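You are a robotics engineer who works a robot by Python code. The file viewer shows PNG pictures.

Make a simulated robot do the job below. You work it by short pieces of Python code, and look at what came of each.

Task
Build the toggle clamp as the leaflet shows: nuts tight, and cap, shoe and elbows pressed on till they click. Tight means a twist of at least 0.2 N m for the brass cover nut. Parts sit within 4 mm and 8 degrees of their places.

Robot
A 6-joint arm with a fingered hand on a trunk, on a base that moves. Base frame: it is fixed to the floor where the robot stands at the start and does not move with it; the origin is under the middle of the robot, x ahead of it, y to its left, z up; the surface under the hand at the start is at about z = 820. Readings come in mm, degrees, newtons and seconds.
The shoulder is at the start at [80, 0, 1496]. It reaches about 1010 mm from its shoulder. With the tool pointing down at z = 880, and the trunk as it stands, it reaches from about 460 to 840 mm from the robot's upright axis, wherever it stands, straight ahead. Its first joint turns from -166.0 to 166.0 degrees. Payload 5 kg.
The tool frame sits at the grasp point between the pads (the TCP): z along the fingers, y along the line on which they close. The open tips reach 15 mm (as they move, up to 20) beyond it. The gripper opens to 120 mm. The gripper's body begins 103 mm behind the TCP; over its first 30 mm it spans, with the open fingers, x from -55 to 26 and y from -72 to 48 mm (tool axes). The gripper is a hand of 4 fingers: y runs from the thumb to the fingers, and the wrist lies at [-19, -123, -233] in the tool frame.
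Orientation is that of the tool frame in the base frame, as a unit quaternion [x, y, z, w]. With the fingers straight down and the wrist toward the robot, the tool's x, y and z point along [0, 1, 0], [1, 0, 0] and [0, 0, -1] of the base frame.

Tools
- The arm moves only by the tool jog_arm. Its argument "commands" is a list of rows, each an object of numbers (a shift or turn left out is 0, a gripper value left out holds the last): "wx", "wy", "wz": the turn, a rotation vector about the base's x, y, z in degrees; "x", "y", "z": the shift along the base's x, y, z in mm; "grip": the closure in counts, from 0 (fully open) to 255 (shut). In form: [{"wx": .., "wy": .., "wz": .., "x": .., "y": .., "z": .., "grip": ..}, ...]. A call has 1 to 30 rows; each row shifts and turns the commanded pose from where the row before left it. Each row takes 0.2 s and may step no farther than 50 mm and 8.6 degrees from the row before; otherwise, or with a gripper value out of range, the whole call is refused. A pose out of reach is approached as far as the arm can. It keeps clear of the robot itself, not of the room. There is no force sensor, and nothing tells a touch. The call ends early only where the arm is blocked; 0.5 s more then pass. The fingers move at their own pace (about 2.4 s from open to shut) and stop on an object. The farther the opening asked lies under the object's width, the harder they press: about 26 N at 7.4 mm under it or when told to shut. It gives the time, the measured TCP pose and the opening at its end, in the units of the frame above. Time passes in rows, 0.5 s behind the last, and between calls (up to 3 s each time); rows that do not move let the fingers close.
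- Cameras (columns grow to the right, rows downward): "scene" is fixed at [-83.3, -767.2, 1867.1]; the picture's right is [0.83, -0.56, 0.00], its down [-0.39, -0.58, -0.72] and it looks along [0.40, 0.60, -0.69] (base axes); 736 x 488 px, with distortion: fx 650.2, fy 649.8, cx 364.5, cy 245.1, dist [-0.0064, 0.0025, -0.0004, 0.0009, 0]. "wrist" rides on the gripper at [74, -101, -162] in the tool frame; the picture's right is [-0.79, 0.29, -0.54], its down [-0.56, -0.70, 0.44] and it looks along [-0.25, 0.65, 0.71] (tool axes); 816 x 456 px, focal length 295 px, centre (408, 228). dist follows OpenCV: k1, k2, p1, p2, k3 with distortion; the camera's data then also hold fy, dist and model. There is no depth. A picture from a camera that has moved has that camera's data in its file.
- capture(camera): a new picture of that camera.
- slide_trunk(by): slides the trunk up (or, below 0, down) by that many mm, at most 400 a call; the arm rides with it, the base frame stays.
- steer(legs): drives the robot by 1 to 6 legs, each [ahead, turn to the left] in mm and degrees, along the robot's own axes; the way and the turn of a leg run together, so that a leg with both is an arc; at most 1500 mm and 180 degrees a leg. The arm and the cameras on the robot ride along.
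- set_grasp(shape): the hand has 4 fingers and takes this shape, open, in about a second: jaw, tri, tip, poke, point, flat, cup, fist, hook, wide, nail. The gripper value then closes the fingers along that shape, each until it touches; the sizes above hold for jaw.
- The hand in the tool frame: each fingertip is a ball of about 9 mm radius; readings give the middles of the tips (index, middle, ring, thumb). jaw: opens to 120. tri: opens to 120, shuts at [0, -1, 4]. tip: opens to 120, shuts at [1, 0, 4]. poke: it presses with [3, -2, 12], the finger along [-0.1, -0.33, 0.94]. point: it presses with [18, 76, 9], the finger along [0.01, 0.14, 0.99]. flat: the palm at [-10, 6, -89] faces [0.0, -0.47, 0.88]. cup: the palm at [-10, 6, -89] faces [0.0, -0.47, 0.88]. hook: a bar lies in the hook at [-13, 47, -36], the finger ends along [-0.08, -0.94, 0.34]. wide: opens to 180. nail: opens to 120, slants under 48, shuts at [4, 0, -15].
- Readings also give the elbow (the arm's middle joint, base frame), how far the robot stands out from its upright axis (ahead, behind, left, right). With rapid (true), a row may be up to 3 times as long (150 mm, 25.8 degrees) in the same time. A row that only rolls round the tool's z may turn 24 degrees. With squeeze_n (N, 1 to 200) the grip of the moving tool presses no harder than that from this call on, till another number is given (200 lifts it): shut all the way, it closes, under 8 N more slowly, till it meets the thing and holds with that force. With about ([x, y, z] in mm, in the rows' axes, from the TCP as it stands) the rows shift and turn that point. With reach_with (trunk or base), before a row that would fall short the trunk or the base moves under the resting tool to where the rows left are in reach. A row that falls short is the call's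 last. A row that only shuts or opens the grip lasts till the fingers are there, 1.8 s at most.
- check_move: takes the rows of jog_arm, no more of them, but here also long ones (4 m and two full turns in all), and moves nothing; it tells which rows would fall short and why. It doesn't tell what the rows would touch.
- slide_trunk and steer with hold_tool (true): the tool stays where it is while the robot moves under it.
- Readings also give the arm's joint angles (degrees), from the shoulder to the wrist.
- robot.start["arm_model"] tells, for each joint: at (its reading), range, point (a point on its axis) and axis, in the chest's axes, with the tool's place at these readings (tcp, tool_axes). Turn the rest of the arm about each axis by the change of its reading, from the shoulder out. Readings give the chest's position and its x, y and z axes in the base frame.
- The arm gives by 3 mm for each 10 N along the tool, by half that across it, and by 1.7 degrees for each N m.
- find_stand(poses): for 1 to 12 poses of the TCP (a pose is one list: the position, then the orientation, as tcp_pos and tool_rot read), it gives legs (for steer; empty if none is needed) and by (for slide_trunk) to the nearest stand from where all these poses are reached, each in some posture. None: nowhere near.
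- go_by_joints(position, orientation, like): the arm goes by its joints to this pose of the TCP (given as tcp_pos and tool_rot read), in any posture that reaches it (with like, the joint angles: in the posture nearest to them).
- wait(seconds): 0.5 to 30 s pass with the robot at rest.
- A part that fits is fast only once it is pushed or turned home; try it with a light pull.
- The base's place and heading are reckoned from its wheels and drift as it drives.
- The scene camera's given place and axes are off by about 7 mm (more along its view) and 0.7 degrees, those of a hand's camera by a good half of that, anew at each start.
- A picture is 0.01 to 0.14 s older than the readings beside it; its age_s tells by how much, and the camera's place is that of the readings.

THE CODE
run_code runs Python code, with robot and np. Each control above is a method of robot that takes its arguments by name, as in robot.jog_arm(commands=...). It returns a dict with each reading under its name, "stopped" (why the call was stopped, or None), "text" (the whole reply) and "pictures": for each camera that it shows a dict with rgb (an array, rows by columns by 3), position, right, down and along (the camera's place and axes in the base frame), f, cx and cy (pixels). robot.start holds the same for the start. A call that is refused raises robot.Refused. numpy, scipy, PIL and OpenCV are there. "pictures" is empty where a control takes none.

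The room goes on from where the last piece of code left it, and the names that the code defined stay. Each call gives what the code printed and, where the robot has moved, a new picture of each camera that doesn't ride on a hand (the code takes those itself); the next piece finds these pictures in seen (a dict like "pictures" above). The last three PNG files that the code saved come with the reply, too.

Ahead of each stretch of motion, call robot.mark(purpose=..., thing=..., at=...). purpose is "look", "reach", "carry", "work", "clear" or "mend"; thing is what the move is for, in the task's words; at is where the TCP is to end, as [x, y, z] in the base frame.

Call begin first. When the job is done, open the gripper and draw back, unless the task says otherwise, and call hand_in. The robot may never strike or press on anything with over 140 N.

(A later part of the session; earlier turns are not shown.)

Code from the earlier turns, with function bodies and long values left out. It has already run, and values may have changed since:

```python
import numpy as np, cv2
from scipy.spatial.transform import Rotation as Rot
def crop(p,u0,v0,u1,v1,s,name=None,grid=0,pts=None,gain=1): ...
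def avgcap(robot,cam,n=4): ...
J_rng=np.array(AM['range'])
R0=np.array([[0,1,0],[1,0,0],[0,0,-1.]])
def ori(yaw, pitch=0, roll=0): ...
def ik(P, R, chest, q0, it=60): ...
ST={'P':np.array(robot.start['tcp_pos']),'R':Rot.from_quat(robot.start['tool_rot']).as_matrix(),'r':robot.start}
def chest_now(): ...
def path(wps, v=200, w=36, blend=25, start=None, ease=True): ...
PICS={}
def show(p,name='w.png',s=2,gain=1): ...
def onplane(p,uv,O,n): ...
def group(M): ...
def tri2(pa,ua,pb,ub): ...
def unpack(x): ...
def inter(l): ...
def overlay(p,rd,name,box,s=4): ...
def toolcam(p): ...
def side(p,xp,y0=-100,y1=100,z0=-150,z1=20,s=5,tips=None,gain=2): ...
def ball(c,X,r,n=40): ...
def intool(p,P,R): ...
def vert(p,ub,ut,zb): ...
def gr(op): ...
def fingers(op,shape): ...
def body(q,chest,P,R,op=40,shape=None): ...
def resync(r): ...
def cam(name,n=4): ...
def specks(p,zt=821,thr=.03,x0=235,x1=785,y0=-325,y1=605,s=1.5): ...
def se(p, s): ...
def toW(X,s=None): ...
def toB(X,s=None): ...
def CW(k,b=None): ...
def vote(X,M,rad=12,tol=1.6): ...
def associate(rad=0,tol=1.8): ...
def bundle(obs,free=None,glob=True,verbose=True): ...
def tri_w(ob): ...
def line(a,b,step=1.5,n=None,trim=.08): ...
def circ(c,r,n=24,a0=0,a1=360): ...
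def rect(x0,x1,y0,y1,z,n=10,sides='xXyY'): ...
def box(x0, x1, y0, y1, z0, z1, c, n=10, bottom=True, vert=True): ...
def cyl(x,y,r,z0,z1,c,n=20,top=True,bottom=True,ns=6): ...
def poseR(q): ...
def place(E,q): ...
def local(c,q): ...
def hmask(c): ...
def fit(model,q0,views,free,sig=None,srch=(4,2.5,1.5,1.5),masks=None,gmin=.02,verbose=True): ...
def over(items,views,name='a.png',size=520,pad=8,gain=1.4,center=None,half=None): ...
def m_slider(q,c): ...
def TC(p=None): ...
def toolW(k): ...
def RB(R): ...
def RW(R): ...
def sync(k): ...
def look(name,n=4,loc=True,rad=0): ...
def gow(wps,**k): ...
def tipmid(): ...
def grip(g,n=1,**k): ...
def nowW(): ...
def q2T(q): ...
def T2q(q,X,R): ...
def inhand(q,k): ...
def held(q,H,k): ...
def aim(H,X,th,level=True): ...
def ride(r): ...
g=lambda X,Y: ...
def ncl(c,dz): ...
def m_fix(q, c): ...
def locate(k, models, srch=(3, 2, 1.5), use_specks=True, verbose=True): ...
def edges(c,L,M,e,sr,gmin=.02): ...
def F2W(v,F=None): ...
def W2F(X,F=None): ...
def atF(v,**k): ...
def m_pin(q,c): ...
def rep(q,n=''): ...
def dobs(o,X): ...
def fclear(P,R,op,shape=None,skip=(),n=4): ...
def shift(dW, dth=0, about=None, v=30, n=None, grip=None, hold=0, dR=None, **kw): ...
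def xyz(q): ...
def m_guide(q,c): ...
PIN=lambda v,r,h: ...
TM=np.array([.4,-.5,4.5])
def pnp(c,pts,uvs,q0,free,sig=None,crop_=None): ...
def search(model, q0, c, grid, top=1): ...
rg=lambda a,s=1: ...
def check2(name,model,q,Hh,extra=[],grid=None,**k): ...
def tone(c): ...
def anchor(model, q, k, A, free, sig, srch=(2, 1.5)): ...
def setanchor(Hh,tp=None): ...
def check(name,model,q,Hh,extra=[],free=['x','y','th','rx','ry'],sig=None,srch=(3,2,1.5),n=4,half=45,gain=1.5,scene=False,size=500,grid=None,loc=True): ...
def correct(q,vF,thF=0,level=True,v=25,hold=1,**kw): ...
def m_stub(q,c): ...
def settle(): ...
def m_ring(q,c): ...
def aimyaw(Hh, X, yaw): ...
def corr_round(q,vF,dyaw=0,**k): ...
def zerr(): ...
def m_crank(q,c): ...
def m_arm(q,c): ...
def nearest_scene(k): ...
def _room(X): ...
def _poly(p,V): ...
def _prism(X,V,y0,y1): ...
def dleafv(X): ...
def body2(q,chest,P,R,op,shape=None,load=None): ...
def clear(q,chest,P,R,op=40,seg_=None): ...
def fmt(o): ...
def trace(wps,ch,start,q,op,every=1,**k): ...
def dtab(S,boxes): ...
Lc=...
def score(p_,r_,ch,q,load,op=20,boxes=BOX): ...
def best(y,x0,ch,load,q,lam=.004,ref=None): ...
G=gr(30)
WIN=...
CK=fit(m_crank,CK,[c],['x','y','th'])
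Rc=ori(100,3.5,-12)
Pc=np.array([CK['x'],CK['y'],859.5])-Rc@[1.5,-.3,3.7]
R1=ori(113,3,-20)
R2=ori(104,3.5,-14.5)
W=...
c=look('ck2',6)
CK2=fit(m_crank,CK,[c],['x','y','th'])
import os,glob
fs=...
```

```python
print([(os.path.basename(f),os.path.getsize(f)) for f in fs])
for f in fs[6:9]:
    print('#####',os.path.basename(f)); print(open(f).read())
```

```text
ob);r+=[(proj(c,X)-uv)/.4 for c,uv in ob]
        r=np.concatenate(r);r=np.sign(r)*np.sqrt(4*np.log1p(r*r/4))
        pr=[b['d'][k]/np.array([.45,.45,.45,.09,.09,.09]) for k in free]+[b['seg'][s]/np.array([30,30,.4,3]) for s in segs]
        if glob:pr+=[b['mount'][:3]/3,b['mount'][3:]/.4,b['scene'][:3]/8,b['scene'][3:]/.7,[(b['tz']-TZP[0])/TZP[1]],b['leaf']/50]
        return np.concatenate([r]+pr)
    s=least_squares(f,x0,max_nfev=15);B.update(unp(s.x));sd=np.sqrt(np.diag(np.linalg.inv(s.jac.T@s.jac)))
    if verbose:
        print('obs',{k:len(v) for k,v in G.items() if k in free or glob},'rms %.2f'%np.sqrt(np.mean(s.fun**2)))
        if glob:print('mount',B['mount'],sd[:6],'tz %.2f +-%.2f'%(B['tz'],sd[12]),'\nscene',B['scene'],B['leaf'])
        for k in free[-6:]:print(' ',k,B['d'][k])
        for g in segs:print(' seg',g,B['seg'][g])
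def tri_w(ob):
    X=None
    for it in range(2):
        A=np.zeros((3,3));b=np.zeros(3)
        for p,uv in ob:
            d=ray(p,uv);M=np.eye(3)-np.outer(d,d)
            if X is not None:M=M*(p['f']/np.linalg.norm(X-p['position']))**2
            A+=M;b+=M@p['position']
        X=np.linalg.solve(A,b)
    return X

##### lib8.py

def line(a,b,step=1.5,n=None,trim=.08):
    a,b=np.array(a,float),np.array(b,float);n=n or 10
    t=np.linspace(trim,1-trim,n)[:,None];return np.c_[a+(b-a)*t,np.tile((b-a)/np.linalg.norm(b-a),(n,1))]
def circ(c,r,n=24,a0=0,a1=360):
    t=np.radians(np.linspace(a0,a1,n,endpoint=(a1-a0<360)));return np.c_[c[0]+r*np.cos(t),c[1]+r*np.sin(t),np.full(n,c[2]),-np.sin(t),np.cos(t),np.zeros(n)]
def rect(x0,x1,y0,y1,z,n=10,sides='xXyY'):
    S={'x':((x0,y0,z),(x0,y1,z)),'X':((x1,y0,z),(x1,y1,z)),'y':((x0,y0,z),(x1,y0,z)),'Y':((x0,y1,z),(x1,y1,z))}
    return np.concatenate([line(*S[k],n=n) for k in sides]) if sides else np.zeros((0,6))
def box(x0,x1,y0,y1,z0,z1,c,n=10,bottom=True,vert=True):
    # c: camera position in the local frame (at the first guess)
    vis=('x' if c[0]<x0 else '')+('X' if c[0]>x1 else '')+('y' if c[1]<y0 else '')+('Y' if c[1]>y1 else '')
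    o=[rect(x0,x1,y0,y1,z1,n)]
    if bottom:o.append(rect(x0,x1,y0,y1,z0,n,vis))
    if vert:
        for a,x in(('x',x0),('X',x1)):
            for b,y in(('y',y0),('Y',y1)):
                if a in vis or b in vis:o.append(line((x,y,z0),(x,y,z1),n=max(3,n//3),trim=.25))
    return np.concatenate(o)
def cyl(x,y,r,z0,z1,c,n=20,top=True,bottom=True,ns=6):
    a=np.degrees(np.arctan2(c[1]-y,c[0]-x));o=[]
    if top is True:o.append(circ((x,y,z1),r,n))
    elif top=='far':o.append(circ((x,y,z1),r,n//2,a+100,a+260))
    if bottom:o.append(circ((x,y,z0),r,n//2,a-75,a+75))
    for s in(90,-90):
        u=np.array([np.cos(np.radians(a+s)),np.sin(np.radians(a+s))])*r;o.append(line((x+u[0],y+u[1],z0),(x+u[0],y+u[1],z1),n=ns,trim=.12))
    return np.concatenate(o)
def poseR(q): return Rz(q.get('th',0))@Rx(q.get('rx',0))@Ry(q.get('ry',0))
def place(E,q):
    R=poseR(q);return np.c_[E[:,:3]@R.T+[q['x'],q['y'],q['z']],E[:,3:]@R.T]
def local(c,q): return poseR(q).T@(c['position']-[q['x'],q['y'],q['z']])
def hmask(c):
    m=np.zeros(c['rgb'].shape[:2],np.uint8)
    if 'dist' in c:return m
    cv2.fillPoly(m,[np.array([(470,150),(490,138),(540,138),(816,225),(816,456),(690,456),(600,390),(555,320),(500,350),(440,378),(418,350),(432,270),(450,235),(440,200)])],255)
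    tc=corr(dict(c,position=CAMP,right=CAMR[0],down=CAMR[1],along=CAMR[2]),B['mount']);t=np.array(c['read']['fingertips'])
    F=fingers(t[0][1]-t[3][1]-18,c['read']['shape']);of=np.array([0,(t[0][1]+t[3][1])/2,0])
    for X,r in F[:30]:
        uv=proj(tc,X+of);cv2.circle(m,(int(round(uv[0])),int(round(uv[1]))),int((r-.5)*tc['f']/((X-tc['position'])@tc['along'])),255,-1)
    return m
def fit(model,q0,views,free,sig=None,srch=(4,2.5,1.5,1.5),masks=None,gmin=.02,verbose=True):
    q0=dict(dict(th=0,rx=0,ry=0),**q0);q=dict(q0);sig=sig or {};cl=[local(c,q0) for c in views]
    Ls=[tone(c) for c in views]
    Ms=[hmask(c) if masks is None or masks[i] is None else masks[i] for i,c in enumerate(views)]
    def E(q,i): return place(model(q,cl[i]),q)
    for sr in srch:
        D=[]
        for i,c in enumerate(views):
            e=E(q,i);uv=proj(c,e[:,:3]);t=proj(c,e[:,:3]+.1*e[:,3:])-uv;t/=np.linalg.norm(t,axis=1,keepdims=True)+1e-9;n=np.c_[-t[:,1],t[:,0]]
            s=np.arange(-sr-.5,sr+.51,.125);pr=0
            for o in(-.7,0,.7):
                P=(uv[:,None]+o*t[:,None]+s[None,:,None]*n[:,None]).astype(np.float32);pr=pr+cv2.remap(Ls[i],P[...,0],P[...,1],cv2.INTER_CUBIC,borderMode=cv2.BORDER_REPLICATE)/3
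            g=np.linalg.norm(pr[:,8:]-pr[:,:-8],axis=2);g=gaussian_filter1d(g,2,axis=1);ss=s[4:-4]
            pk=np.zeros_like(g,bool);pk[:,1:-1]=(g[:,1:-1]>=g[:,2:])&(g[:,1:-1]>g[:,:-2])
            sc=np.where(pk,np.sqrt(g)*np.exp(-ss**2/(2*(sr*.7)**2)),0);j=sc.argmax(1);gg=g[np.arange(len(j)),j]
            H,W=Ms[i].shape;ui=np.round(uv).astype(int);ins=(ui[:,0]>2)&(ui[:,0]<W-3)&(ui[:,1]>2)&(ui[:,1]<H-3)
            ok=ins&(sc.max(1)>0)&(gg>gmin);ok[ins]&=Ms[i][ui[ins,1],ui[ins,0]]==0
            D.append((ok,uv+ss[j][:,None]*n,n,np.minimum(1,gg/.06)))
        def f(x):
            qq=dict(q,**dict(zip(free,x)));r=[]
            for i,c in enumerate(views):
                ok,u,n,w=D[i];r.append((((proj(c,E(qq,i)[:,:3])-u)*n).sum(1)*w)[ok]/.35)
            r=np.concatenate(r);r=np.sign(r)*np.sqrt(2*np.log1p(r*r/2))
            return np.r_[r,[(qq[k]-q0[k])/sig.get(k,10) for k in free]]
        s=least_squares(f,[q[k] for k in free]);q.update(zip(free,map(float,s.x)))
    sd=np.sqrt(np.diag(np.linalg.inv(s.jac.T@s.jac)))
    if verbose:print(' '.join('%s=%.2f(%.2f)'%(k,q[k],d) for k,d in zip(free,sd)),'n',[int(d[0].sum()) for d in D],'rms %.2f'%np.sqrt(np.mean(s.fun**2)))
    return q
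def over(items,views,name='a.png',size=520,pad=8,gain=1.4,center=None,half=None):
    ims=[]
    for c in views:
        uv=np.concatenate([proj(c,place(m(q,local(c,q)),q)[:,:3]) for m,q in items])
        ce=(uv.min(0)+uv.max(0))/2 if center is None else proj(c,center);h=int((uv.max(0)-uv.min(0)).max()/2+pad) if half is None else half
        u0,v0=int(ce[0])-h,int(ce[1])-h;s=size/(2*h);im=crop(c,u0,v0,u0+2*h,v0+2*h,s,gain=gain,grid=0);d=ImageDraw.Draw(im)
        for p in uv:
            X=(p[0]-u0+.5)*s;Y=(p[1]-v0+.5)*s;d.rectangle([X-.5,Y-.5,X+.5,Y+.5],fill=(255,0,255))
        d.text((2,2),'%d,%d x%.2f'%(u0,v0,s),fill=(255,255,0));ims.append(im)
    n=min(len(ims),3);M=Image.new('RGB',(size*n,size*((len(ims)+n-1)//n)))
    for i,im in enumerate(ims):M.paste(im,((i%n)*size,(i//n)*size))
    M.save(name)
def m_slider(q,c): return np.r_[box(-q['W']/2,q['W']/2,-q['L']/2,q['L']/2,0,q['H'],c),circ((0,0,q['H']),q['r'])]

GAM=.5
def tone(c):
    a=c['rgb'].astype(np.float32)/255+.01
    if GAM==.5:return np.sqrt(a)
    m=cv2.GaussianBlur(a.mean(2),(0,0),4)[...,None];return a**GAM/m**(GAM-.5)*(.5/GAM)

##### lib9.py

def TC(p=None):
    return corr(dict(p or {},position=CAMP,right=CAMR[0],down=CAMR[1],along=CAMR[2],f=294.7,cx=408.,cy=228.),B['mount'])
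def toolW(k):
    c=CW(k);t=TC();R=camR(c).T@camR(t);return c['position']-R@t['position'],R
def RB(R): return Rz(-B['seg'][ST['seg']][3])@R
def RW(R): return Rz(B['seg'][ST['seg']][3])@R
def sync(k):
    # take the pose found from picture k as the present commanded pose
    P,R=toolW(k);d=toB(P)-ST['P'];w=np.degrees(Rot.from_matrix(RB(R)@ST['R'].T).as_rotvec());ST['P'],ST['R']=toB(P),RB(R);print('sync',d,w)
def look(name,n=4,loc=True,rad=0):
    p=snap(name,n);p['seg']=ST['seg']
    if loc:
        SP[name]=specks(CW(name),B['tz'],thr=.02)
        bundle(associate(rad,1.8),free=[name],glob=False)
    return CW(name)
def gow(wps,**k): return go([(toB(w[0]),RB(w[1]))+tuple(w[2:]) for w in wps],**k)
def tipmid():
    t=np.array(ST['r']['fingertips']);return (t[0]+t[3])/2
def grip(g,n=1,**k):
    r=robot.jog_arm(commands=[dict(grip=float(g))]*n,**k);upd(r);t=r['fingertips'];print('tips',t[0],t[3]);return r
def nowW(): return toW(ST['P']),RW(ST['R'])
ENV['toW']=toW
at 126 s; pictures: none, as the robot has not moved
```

```python
for f in fs[12:]:
    print('#####',os.path.basename(f)); print(open(f).read())
```

```text
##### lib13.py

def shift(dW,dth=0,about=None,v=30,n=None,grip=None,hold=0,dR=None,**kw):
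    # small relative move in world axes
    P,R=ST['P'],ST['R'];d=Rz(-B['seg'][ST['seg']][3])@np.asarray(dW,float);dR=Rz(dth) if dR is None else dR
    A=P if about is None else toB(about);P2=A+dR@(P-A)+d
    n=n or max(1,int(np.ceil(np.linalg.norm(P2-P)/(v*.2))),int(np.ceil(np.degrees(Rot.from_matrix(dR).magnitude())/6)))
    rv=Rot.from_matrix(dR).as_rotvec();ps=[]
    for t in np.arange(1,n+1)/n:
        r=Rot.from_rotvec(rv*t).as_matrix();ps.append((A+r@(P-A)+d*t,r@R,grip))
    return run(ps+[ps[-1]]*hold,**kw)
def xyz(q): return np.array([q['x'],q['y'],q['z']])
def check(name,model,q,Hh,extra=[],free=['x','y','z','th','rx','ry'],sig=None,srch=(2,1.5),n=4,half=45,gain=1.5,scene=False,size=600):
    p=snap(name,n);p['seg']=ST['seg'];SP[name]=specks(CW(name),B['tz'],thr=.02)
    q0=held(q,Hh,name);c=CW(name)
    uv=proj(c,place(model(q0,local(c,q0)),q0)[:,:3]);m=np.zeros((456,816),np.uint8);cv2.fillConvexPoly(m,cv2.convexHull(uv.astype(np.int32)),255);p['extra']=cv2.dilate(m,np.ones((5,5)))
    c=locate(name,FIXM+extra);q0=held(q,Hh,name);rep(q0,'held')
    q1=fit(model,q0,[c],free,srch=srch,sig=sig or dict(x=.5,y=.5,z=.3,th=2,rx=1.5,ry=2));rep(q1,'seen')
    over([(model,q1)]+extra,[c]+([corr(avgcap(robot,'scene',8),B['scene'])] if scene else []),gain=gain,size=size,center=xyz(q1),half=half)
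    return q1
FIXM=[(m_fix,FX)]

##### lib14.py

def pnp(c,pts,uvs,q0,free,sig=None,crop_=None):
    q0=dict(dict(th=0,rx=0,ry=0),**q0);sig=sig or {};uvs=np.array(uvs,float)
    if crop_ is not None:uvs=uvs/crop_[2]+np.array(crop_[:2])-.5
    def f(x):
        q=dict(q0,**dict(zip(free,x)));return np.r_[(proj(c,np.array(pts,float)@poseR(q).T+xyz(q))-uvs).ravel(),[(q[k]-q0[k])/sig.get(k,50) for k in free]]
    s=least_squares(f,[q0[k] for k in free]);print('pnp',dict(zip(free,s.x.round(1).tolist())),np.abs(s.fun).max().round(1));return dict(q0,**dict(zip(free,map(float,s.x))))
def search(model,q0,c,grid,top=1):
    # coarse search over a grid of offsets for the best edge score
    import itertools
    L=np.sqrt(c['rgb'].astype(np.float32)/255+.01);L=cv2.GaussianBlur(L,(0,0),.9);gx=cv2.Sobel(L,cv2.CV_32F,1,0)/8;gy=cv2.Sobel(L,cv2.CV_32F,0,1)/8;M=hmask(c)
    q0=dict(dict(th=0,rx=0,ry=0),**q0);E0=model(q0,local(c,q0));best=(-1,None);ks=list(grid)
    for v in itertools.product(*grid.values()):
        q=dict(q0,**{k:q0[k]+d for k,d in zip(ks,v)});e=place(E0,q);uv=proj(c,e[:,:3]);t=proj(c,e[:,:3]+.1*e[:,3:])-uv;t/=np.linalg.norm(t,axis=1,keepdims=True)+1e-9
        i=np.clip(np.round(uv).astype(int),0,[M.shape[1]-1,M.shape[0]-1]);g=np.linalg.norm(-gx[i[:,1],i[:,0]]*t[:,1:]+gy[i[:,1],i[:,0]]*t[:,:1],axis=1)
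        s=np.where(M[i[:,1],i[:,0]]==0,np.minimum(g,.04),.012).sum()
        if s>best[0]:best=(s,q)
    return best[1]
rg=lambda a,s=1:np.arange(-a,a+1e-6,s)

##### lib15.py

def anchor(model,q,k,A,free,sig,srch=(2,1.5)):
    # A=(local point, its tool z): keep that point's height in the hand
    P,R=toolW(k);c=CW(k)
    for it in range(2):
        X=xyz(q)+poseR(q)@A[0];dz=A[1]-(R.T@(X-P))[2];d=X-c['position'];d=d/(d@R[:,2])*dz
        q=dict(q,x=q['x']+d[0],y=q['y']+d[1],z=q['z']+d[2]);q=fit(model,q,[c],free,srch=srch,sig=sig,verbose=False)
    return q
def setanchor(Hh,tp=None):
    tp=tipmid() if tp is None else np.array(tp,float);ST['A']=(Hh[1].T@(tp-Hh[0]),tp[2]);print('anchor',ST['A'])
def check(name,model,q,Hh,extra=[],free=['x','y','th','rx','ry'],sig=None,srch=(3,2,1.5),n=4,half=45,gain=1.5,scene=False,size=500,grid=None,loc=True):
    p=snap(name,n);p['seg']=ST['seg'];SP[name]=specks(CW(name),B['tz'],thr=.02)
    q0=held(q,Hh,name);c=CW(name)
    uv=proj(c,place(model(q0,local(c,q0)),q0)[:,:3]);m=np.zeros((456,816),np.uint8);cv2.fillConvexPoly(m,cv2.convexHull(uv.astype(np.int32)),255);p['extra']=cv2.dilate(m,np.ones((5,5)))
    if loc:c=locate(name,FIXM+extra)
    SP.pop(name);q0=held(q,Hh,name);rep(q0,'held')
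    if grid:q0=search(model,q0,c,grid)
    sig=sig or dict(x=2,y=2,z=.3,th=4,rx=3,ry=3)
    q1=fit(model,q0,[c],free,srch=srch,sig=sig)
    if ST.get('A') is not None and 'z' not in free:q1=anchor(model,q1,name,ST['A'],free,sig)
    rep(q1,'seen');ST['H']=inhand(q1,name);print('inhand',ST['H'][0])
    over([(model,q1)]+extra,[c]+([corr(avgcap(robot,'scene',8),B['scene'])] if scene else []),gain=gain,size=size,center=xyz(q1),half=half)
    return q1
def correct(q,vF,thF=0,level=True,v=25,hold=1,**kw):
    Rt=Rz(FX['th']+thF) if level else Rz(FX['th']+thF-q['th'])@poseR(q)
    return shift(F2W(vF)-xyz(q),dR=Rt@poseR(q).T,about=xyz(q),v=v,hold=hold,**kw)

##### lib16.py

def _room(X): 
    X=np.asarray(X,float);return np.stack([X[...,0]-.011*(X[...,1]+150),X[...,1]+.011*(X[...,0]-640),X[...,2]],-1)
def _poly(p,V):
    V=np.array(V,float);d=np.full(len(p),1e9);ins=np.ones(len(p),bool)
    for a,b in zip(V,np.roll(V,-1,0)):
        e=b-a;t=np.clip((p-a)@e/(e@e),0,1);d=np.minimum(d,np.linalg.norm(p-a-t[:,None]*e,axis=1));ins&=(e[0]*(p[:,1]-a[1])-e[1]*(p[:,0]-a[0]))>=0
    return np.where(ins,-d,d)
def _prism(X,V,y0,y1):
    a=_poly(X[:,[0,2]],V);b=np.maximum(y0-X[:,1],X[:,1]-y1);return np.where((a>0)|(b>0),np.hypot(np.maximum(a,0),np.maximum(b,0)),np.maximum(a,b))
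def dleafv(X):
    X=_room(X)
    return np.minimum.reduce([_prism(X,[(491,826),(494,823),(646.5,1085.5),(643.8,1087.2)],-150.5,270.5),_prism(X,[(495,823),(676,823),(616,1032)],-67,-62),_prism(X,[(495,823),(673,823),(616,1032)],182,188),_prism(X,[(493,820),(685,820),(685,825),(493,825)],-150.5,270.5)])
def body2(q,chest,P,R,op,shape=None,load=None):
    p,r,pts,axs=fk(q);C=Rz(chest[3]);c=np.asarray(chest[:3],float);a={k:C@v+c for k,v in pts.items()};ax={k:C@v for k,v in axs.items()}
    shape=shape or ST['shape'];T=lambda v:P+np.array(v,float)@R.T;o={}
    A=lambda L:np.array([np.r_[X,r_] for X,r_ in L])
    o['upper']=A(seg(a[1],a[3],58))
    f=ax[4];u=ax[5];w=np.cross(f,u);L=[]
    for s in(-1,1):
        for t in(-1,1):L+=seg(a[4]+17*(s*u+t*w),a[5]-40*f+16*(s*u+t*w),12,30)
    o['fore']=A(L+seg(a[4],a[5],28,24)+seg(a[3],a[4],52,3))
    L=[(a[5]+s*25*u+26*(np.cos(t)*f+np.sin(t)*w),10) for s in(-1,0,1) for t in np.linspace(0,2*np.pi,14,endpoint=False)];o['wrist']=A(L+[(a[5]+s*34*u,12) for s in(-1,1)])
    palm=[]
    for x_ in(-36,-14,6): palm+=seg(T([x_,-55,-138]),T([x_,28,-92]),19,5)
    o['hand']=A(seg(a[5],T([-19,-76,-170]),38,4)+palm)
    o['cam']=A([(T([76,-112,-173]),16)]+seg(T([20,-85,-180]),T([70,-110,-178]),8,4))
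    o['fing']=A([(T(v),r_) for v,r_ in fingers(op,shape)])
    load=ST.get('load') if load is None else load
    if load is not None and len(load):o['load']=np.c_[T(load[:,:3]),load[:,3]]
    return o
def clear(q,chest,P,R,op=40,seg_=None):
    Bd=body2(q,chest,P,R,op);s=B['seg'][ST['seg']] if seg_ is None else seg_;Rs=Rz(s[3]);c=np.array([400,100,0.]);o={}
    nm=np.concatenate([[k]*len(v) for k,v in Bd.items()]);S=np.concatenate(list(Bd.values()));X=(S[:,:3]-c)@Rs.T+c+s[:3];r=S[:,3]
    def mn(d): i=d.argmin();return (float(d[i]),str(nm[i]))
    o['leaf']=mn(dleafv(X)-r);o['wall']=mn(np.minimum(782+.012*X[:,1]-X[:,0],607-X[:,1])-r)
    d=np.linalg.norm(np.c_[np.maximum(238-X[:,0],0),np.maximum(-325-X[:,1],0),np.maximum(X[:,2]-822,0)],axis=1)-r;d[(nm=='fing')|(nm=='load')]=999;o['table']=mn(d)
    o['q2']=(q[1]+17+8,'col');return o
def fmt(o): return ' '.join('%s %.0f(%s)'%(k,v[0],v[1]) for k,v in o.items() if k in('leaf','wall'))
at 126 s; pictures: none, as the robot has not moved
```

```python
print(list(PICS.keys()))
show(PICS['ck2'],'w.png',s=1.6,gain=1.3)
sc=avgcap(robot,'scene',6); crop(sc,100,40,736,488,2.2,'s.png',gain=1.2)
show(PICS['read2'],'l.png',s=1.8)
import dis
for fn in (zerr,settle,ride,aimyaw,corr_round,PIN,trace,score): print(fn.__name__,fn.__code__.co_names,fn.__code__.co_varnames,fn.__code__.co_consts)
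print(Lc)
```

```text
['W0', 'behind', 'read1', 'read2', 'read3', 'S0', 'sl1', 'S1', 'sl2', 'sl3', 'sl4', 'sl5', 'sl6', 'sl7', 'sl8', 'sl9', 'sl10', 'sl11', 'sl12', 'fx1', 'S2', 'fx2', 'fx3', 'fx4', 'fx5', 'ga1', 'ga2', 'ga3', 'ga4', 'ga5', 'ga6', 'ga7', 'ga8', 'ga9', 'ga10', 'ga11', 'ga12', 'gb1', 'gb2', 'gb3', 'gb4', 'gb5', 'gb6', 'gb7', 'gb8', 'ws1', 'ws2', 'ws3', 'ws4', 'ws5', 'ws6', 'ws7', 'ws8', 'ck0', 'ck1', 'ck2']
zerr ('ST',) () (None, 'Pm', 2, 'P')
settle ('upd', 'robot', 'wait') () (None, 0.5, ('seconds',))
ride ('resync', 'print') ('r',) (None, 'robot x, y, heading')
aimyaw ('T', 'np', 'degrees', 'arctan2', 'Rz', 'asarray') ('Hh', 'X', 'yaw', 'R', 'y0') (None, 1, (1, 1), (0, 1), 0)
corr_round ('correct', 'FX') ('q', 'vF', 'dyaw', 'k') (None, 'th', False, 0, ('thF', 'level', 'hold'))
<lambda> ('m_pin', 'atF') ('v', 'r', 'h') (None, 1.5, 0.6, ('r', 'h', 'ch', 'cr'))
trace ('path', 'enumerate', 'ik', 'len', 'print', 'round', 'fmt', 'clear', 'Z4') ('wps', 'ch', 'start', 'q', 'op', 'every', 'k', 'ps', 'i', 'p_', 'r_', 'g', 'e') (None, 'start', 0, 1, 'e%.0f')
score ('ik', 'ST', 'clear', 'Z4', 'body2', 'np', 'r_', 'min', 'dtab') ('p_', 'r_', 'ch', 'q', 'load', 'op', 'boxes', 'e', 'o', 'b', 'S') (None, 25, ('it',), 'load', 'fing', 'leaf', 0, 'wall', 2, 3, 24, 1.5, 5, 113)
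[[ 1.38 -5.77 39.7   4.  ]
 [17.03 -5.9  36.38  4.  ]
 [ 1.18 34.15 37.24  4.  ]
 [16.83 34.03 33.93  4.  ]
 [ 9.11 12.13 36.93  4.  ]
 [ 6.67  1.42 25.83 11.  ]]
at 126 s; pictures: w.png, s.png, l.png
```

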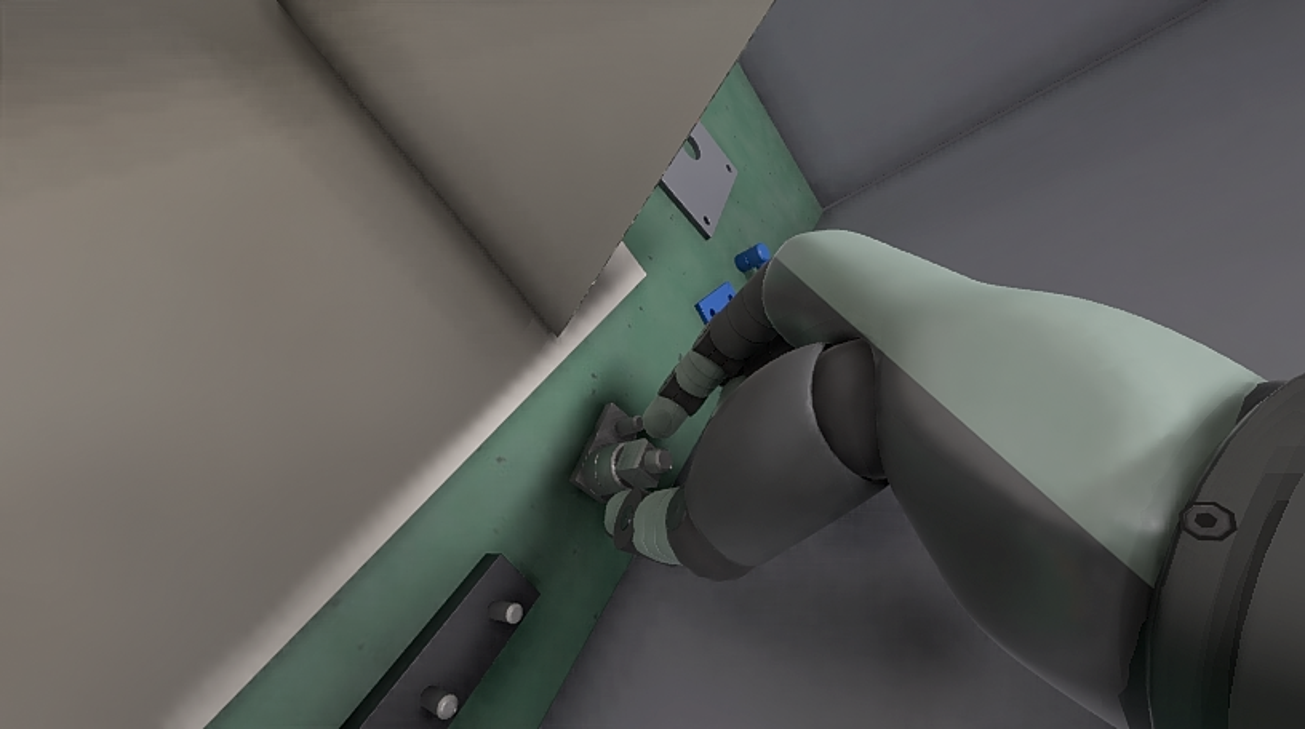

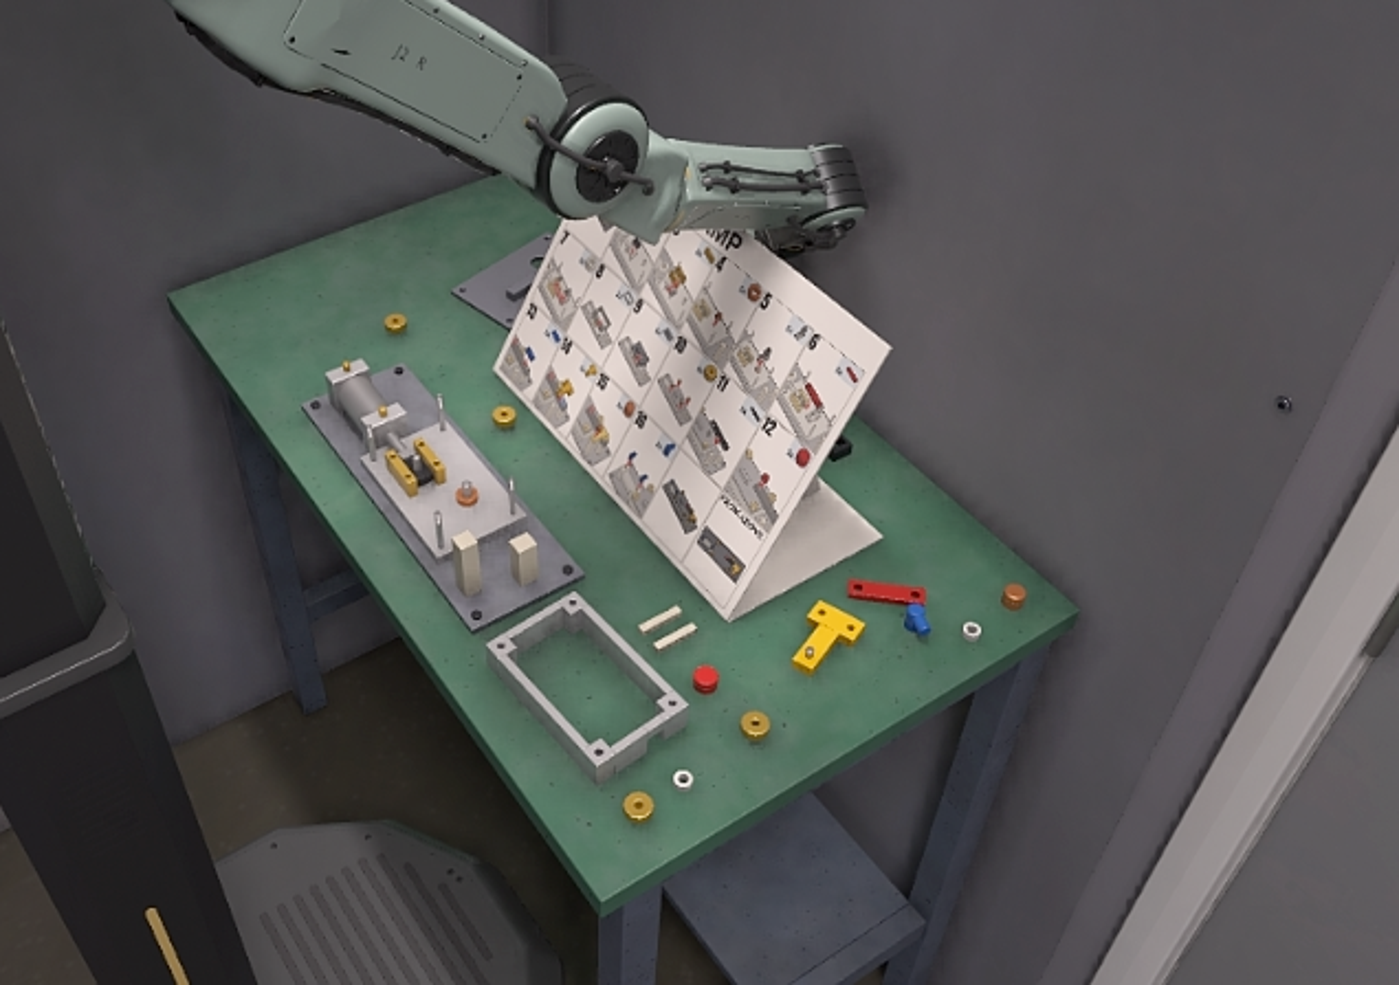

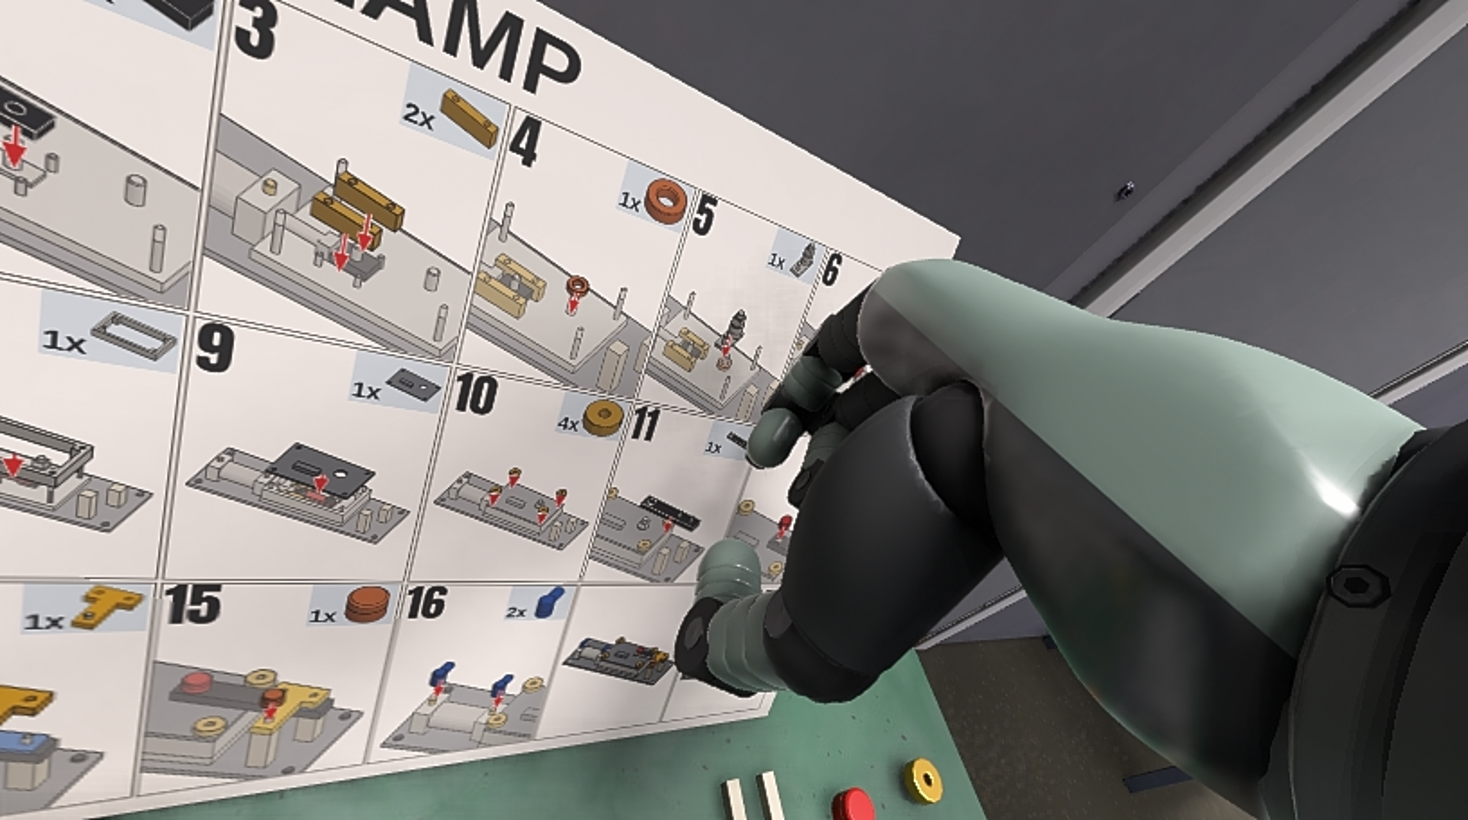

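```python
print(Pc,nowW()[0])
robot.mark(purpose='reach',thing='crank',at=[float(v) for v in ST['P']])
grip(gr(8.0),n=2,squeeze_n=22)
c=look('ck3',6)
CK3=fit(m_crank,CK2,[c],['x','y','th','rx','ry'],sig=dict(x=2,y=2,th=5,rx=2,ry=2),srch=(3,2,1.5))
over([(m_crank,CK3)],[c],size=700,gain=1.8,pad=25)
H=inhand(CK3,'ck3');print(H[0])
```

```text
[739.88 151.18 863.41] [739.87 151.18 863.41]
t 127.3 tcp [738.5 150.6 863.5] err [ 0.75  1.1  -0.1 ] [ 0.28 -0.02 -0.2 ] open 12.2 q [-3.8, 40.1, 0.0, 26.1, 39.1, -64.7, -117.3] chest [60.7, -1.0, 1560.7]  
tips [4.3, 13.2, 5.9] [-0.1, -14.8, 3.4]
obs {'ck3': 6} rms 0.58
  ck3 [-0.78 -0.32 -0.24  0.06 -0.11  0.03]
 seg 2 [ 2.2   1.11 -0.19  0.1 ]
x=739.28(0.09) y=150.48(0.06) th=103.78(0.21) rx=-0.42(0.21) ry=1.05(0.18) n [135] rms 0.85
[ 9.7   1.7  39.32]
at 127 s; pictures: scene, a.png
```

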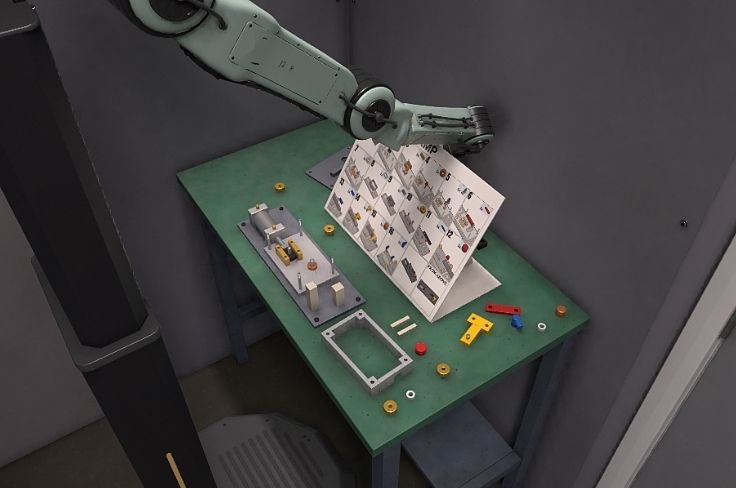

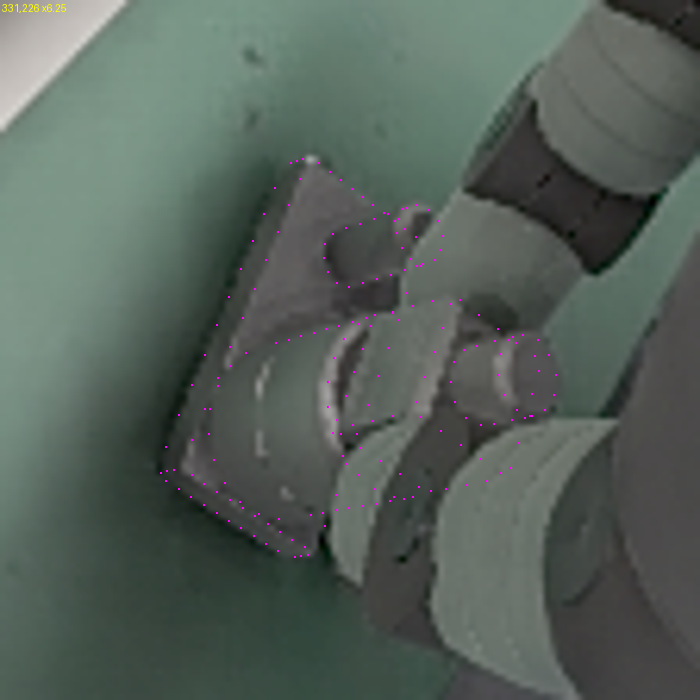

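```python
setanchor(H);ST['H']=H
pts=[(-11,-11,1),(-11,11,1),(35,-11,1),(35,11,1),(12,-11,1),(12,11,1),(0,0,1),(26,0,1),(26,0,17)]
Lc=np.array([np.r_[H[0]+H[1]@np.array(p,float),2.] for p in pts]+[np.r_[H[0]+H[1]@np.array([0,0,16.]),11]])
ST['load']=Lc
def PT(X,R,tp=None): return (np.array(X,float)-R@(TM if tp is None else tp),R)
wps=[PT((739,150,872),ori(104,3.5,-14.5)),PT((740,114,897),ori(115,4,-22)),PT((738,55,913),ori(117,0,-26)),PT((731,-45,929),ori(117,-1,-27)),PT((720,-130,960),ori(100,-1,-19)),PT((700,-215,988),ori(62,3,-10)),PT((625,-240,1010),ori(45,0,-8))]
def trace2(wps,op=None,every=1,**k):
    ps=path([(toB(w[0]),RB(w[1]))+tuple(w[2:]) for w in wps],**k);q=np.array(ST['r']['joint angles']);ch=chest_now();op=ST['r']['opening'] if op is None else op
    for i,(p,r,g) in enumerate(ps):
        q,e=ik(p,r,ch,q)
        if i%every==0 or i==len(ps)-1:
            o=clear(q,ch,p,r,op);L=ST.get('load')
            lo='' if L is None else 'loadmin z %.0f y %.0f..%.0f'%((p+L[:,:3]@r.T)[:,2].min(),(p+L[:,:3]@r.T)[:,1].min(),(p+L[:,:3]@r.T)[:,1].max())
            print(i,toW(p).round(0),q.round(0),'e%.0f'%e,fmt(o),lo)
    return ps
ps=trace2(wps,v=[50,80,90,110,140,180,180],w=30)
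```

```text
anchor (array([-1.08, -0.42, 35.56]), np.float64(4.65))
0 [739. 151. 867.] [  -4.   39.    0.   29.   39.  -66. -117.] e0 leaf 14(fore) wall 11(fing) loadmin z 826 y 135..185
1 [739. 149. 875.] [  -3.   37.    0.   34.   38.  -70. -119.] e0 leaf 13(cam) wall 13(fing) loadmin z 834 y 133..183
2 [738. 139. 884.] [  -2.   35.    0.   39.   38.  -73. -123.] e0 leaf 13(cam) wall 16(fing) loadmin z 843 y 123..174
3 [738. 127. 893.] [  -0.   34.    0.   43.   39.  -76. -127.] e0 leaf 14(cam) wall 19(hand) loadmin z 851 y 111..162
4 [738. 113. 901.] [   1.   33.    0.   45.   40.  -79. -132.] e0 leaf 16(cam) wall 20(hand) loadmin z 858 y 98..149
5 [738.  97. 906.] [   4.   33.    0.   46.   41.  -81. -135.] e0 leaf 17(cam) wall 22(hand) loadmin z 864 y 83..134
6 [737.  80. 911.] [   6.   33.    0.   46.   42.  -83. -137.] e0 leaf 17(cam) wall 23(hand) loadmin z 869 y 67..117
7 [737.  63. 915.] [   8.   33.    0.   45.   43.  -85. -140.] e0 leaf 17(cam) wall 23(wrist) loadmin z 874 y 51..101
8 [736.  43. 919.] [  10.   33.    0.   45.   44.  -87. -142.] e0 leaf 16(cam) wall 24(wrist) loadmin z 877 y 32..82
9 [734.  22. 922.] [  13.   34.    0.   45.   44.  -88. -144.] e0 leaf 14(cam) wall 25(wrist) loadmin z 881 y 11..61
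10 [733.   1. 926.] [  15.   35.    0.   44.   44.  -90. -145.] e0 leaf 15(cam) wall 26(wrist) loadmin z 884 y -9..41
11 [731. -20. 929.] [  17.   35.    0.   43.   44.  -91. -147.] e0 leaf 23(cam) wall 27(wrist) loadmin z 888 y -31..19
12 [729. -41. 933.] [  19.   36.    0.   42.   43.  -92. -148.] e0 leaf 27(hand) wall 29(load) loadmin z 892 y -52..-2
13 [727. -66. 941.] [  21.   36.    0.   44.   43.  -93. -145.] e0 leaf 25(hand) wall 32(fing) loadmin z 899 y -77..-27
14 [724. -91. 950.] [  23.   35.    0.   48.   42.  -95. -139.] e0 leaf 24(hand) wall 32(fing) loadmin z 908 y -102..-52
15 [ 720. -116.  959.] [  25.   35.    0.   50.   41.  -95. -134.] e0 leaf 18(hand) wall 33(fing) loadmin z 918 y -128..-78
16 [ 718. -135.  966.] [  27.   34.    0.   53.   41.  -96. -129.] e0 leaf 15(hand) wall 33(fing) loadmin z 925 y -147..-97
17 [ 715. -149.  971.] [  28.   33.    0.   56.   40.  -95. -123.] e0 leaf 14(hand) wall 31(fing) loadmin z 930 y -160..-112
18 [ 712. -161.  975.] [  29.   32.    0.   60.   40.  -94. -117.] e0 leaf 16(hand) wall 30(fing) loadmin z 934 y -172..-126
19 [ 709. -174.  979.] [  29.   31.    0.   62.   39.  -93. -112.] e0 leaf 17(hand) wall 29(fing) loadmin z 939 y -186..-138
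20 [ 706. -186.  983.] [  30.   30.    0.   65.   38.  -93. -106.] e0 leaf 21(hand) wall 29(fing) loadmin z 943 y -200..-150
21 [ 703. -199.  987.] [  31.   29.    0.   67.   37.  -92. -101.] e0 leaf 27(hand) wall 28(fing) loadmin z 948 y -213..-163
22 [ 698. -211.  992.] [ 32.  28.   0.  70.  35. -91. -96.] e0 leaf 32(hand) wall 32(fing) loadmin z 952 y -226..-175
23 [ 680. -221.  998.] [ 34.  26.   0.  75.  35. -92. -91.] e0 leaf 27(hand) wall 46(hand) loadmin z 959 y -235..-184
24 [ 655. -229. 1006.] [ 36.  22.   0.  82.  36. -93. -86.] e0 leaf 26(hand) wall 70(hand) loadmin z 966 y -243..-193
25 [ 634. -237. 1012.] [ 38.  19.   0.  87.  36. -94. -82.] e0 leaf 35(hand) wall 91(hand) loadmin z 972 y -250..-200
26 [ 625. -239. 1015.] [ 39.  18.   0.  89.  36. -94. -80.] e0 leaf 40(fing) wall 99(hand) loadmin z 974 y -252..-203
at 127 s; pictures: none, as the robot has not moved
```

```python
robot.mark(purpose='carry',thing='crank',at=[368.,106.,900.])
gow(wps,v=[50,80,90,110,140,180,180],w=30,minc=8)
q=check('ck4',m_crank,CK3,H,loc=False,half=70,size=600,gain=1.6)
print(H[0],np.degrees(Rot.from_matrix(H[1].T@ST['H'][1]).as_rotvec()))
```

```text
sim rows 27 ikerr 0.0 {'leaf': (13, 'cam', 2), 'wall': (11, 'fing', 0), 'table': (112, 'hand', 0), 'q2': (43, 'col', 26)} q [ 39.39  18.02   0.    88.99  36.1  -93.97 -80.2 ]
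t 133.2 tcp [ 622.  -241.  1015.3] err [-0.41 -0.03  0.6 ] [ 0.37 -0.22  0.12] open 10.4 q [39.6, 18.1, 0.0, 89.0, 36.6, -94.1, -80.4] chest [60.9, -1.5, 1560.7]  
held F [ 271.04 -368.35  152.92] th 49.6 rx 3.5 ry -2.9
x=621.94(0.10) y=-236.65(0.09) th=48.64(0.25) rx=3.91(0.23) ry=-2.16(0.21) n [123] rms 1.00
seen F [ 268.77 -370.34  152.83] th 48.4 rx 4.1 ry 0.3
inhand [ 9.95 -1.31 39.36]
[ 9.7   1.7  39.32] [ 0.59  3.17 -1.26]
at 133 s; pictures: scene, a.png
```

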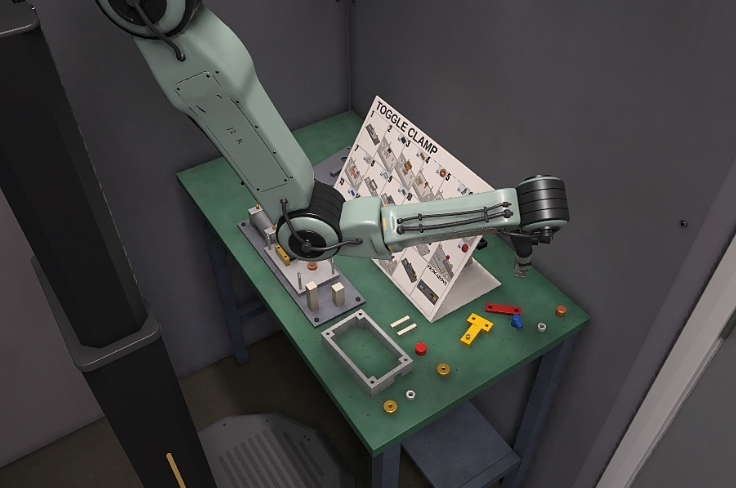

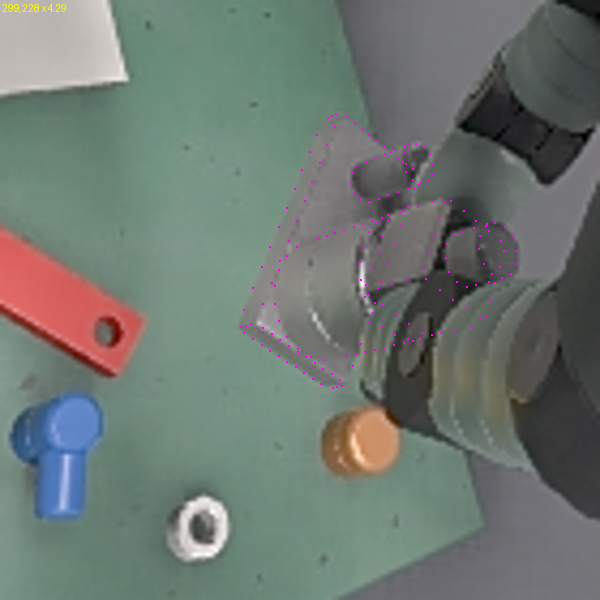

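```python
print(ST['r']['fingertips'],ST['r']['opening'])
show(PICS['ck4'],'w.png',s=1.8,gain=1.2)
H=ST['H']
print(J_rng)
Xc=F2W((12,-30.05,48))
for bx in (-120,-150,-180,-210,-240):
  for tz in (1560.7,1500,1430):
    for th in (179.3,):
        P,R=aim(H,Xc,th);ch=np.array([bx,0,tz,0]);q_,e=ik(toB(P),RB(R),ch,np.array([0,20,0,90,20,-90,-160.]))
        P2,R2=aim(H,F2W((12,-30.05,27.5)),th);q2,e2=ik(toB(P2),RB(R2),ch,q_)
        print(bx,tz,q_.round(0),round(e),q2.round(0),round(e2),fmt(clear(q2,ch,toB(P2),RB(R2),12)))
print(Rot.from_matrix(R0.T@R).as_euler('ZXY',degrees=True), fclear(P2,R2,12))
```

```text
[[2.7, 12.8, 5.4], [-11.3, -2.8, -70.7], [-33.2, -4.3, -78.3], [1.2, -15.9, 2.3]] 10.4
[[-164.  164.]
 [ -66.  124.]
 [   0.    0.]
 [   2.  147.]
 [-164.  164.]
 [-115.  115.]
 [-172.  172.]]
-120 1560.7 [  -7.   24.    0.   63.   19. -115. -168.] 36 [  -7.   24.    0.   58.   18. -115. -170.] 13 leaf 108(cam) wall 253(hand)
-120 1500 [  -7.   23.    0.   75.   22. -115. -164.] 103 [  -7.   23.    0.   71.   21. -115. -165.] 80 leaf 108(cam) wall 249(wrist)
-120 1430 [  -6.   26.    0.   87.   28. -115. -156.] 181 [  -6.   25.    0.   84.   26. -115. -159.] 158 leaf 108(cam) wall 243(wrist)
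-150 1560.7 [  -7.   29.    0.   53.   18. -115. -170.] 16 [  -7.   30.    0.   47.   17. -113. -172.] 0 leaf 108(cam) wall 253(hand)
-150 1500 [  -7.   28.    0.   67.   21. -115. -166.] 84 [  -7.   28.    0.   63.   20. -115. -167.] 62 leaf 108(cam) wall 250(wrist)
-150 1430 [  -6.   30.    0.   79.   26. -115. -159.] 160 [  -6.   29.    0.   76.   24. -115. -161.] 138 leaf 108(cam) wall 245(wrist)
-180 1560.7 [  -7.   36.    0.   41.   17. -113. -172.] 1 [  -7.   39.    0.   32.   16. -107. -172.] 8 leaf 108(cam) wall 253(hand)
-180 1500 [  -7.   33.    0.   57.   19. -115. -168.] 61 [  -7.   34.    0.   53.   18. -115. -169.] 38 leaf 108(cam) wall 252(wrist)
-180 1430 [  -6.   34.    0.   70.   23. -115. -162.] 137 [  -6.   33.    0.   67.   22. -115. -164.] 115 leaf 108(cam) wall 246(wrist)
-210 1560.7 [  -6.   50.    0.   12.   16.  -99. -172.] 17 [  -6.   43.    0.   26.   16. -105. -172.] 27 leaf 108(cam) wall 267(hand)
-210 1500 [  -6.   40.    0.   45.   18. -115. -170.] 31 [  -6.   41.    0.   39.   17. -115. -172.] 4 leaf 108(cam) wall 253(hand)
-210 1430 [  -6.   39.    0.   60.   21. -115. -164.] 110 [  -6.   39.    0.   57.   20. -115. -166.] 88 leaf 108(cam) wall 248(wrist)
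-240 1560.7 [  -6.   47.    0.   22.   15. -105. -172.] 37 [  -6.   46.    0.   22.   15. -104. -171.] 47 leaf 108(cam) wall 286(hand)
-240 1500 [  -6.   50.    0.   26.   16. -111. -172.] 5 [  -6.   59.    0.    2.   15.  -97. -172.] 15 leaf 108(cam) wall 259(hand)
-240 1430 [  -6.   45.    0.   48.   19. -115. -167.] 75 [  -6.   45.    0.   43.   19. -115. -169.] 52 leaf 108(cam) wall 251(wrist)
[-176.74   -0.85  -11.98] [(14.8, 'thb2', 'piv'), (21.9, 'thb1', 'stud+1-1'), (27.1, 'idx2', 'guideA'), (27.7, 'idx2', 'washer')]
at 133 s; pictures: w.png
```

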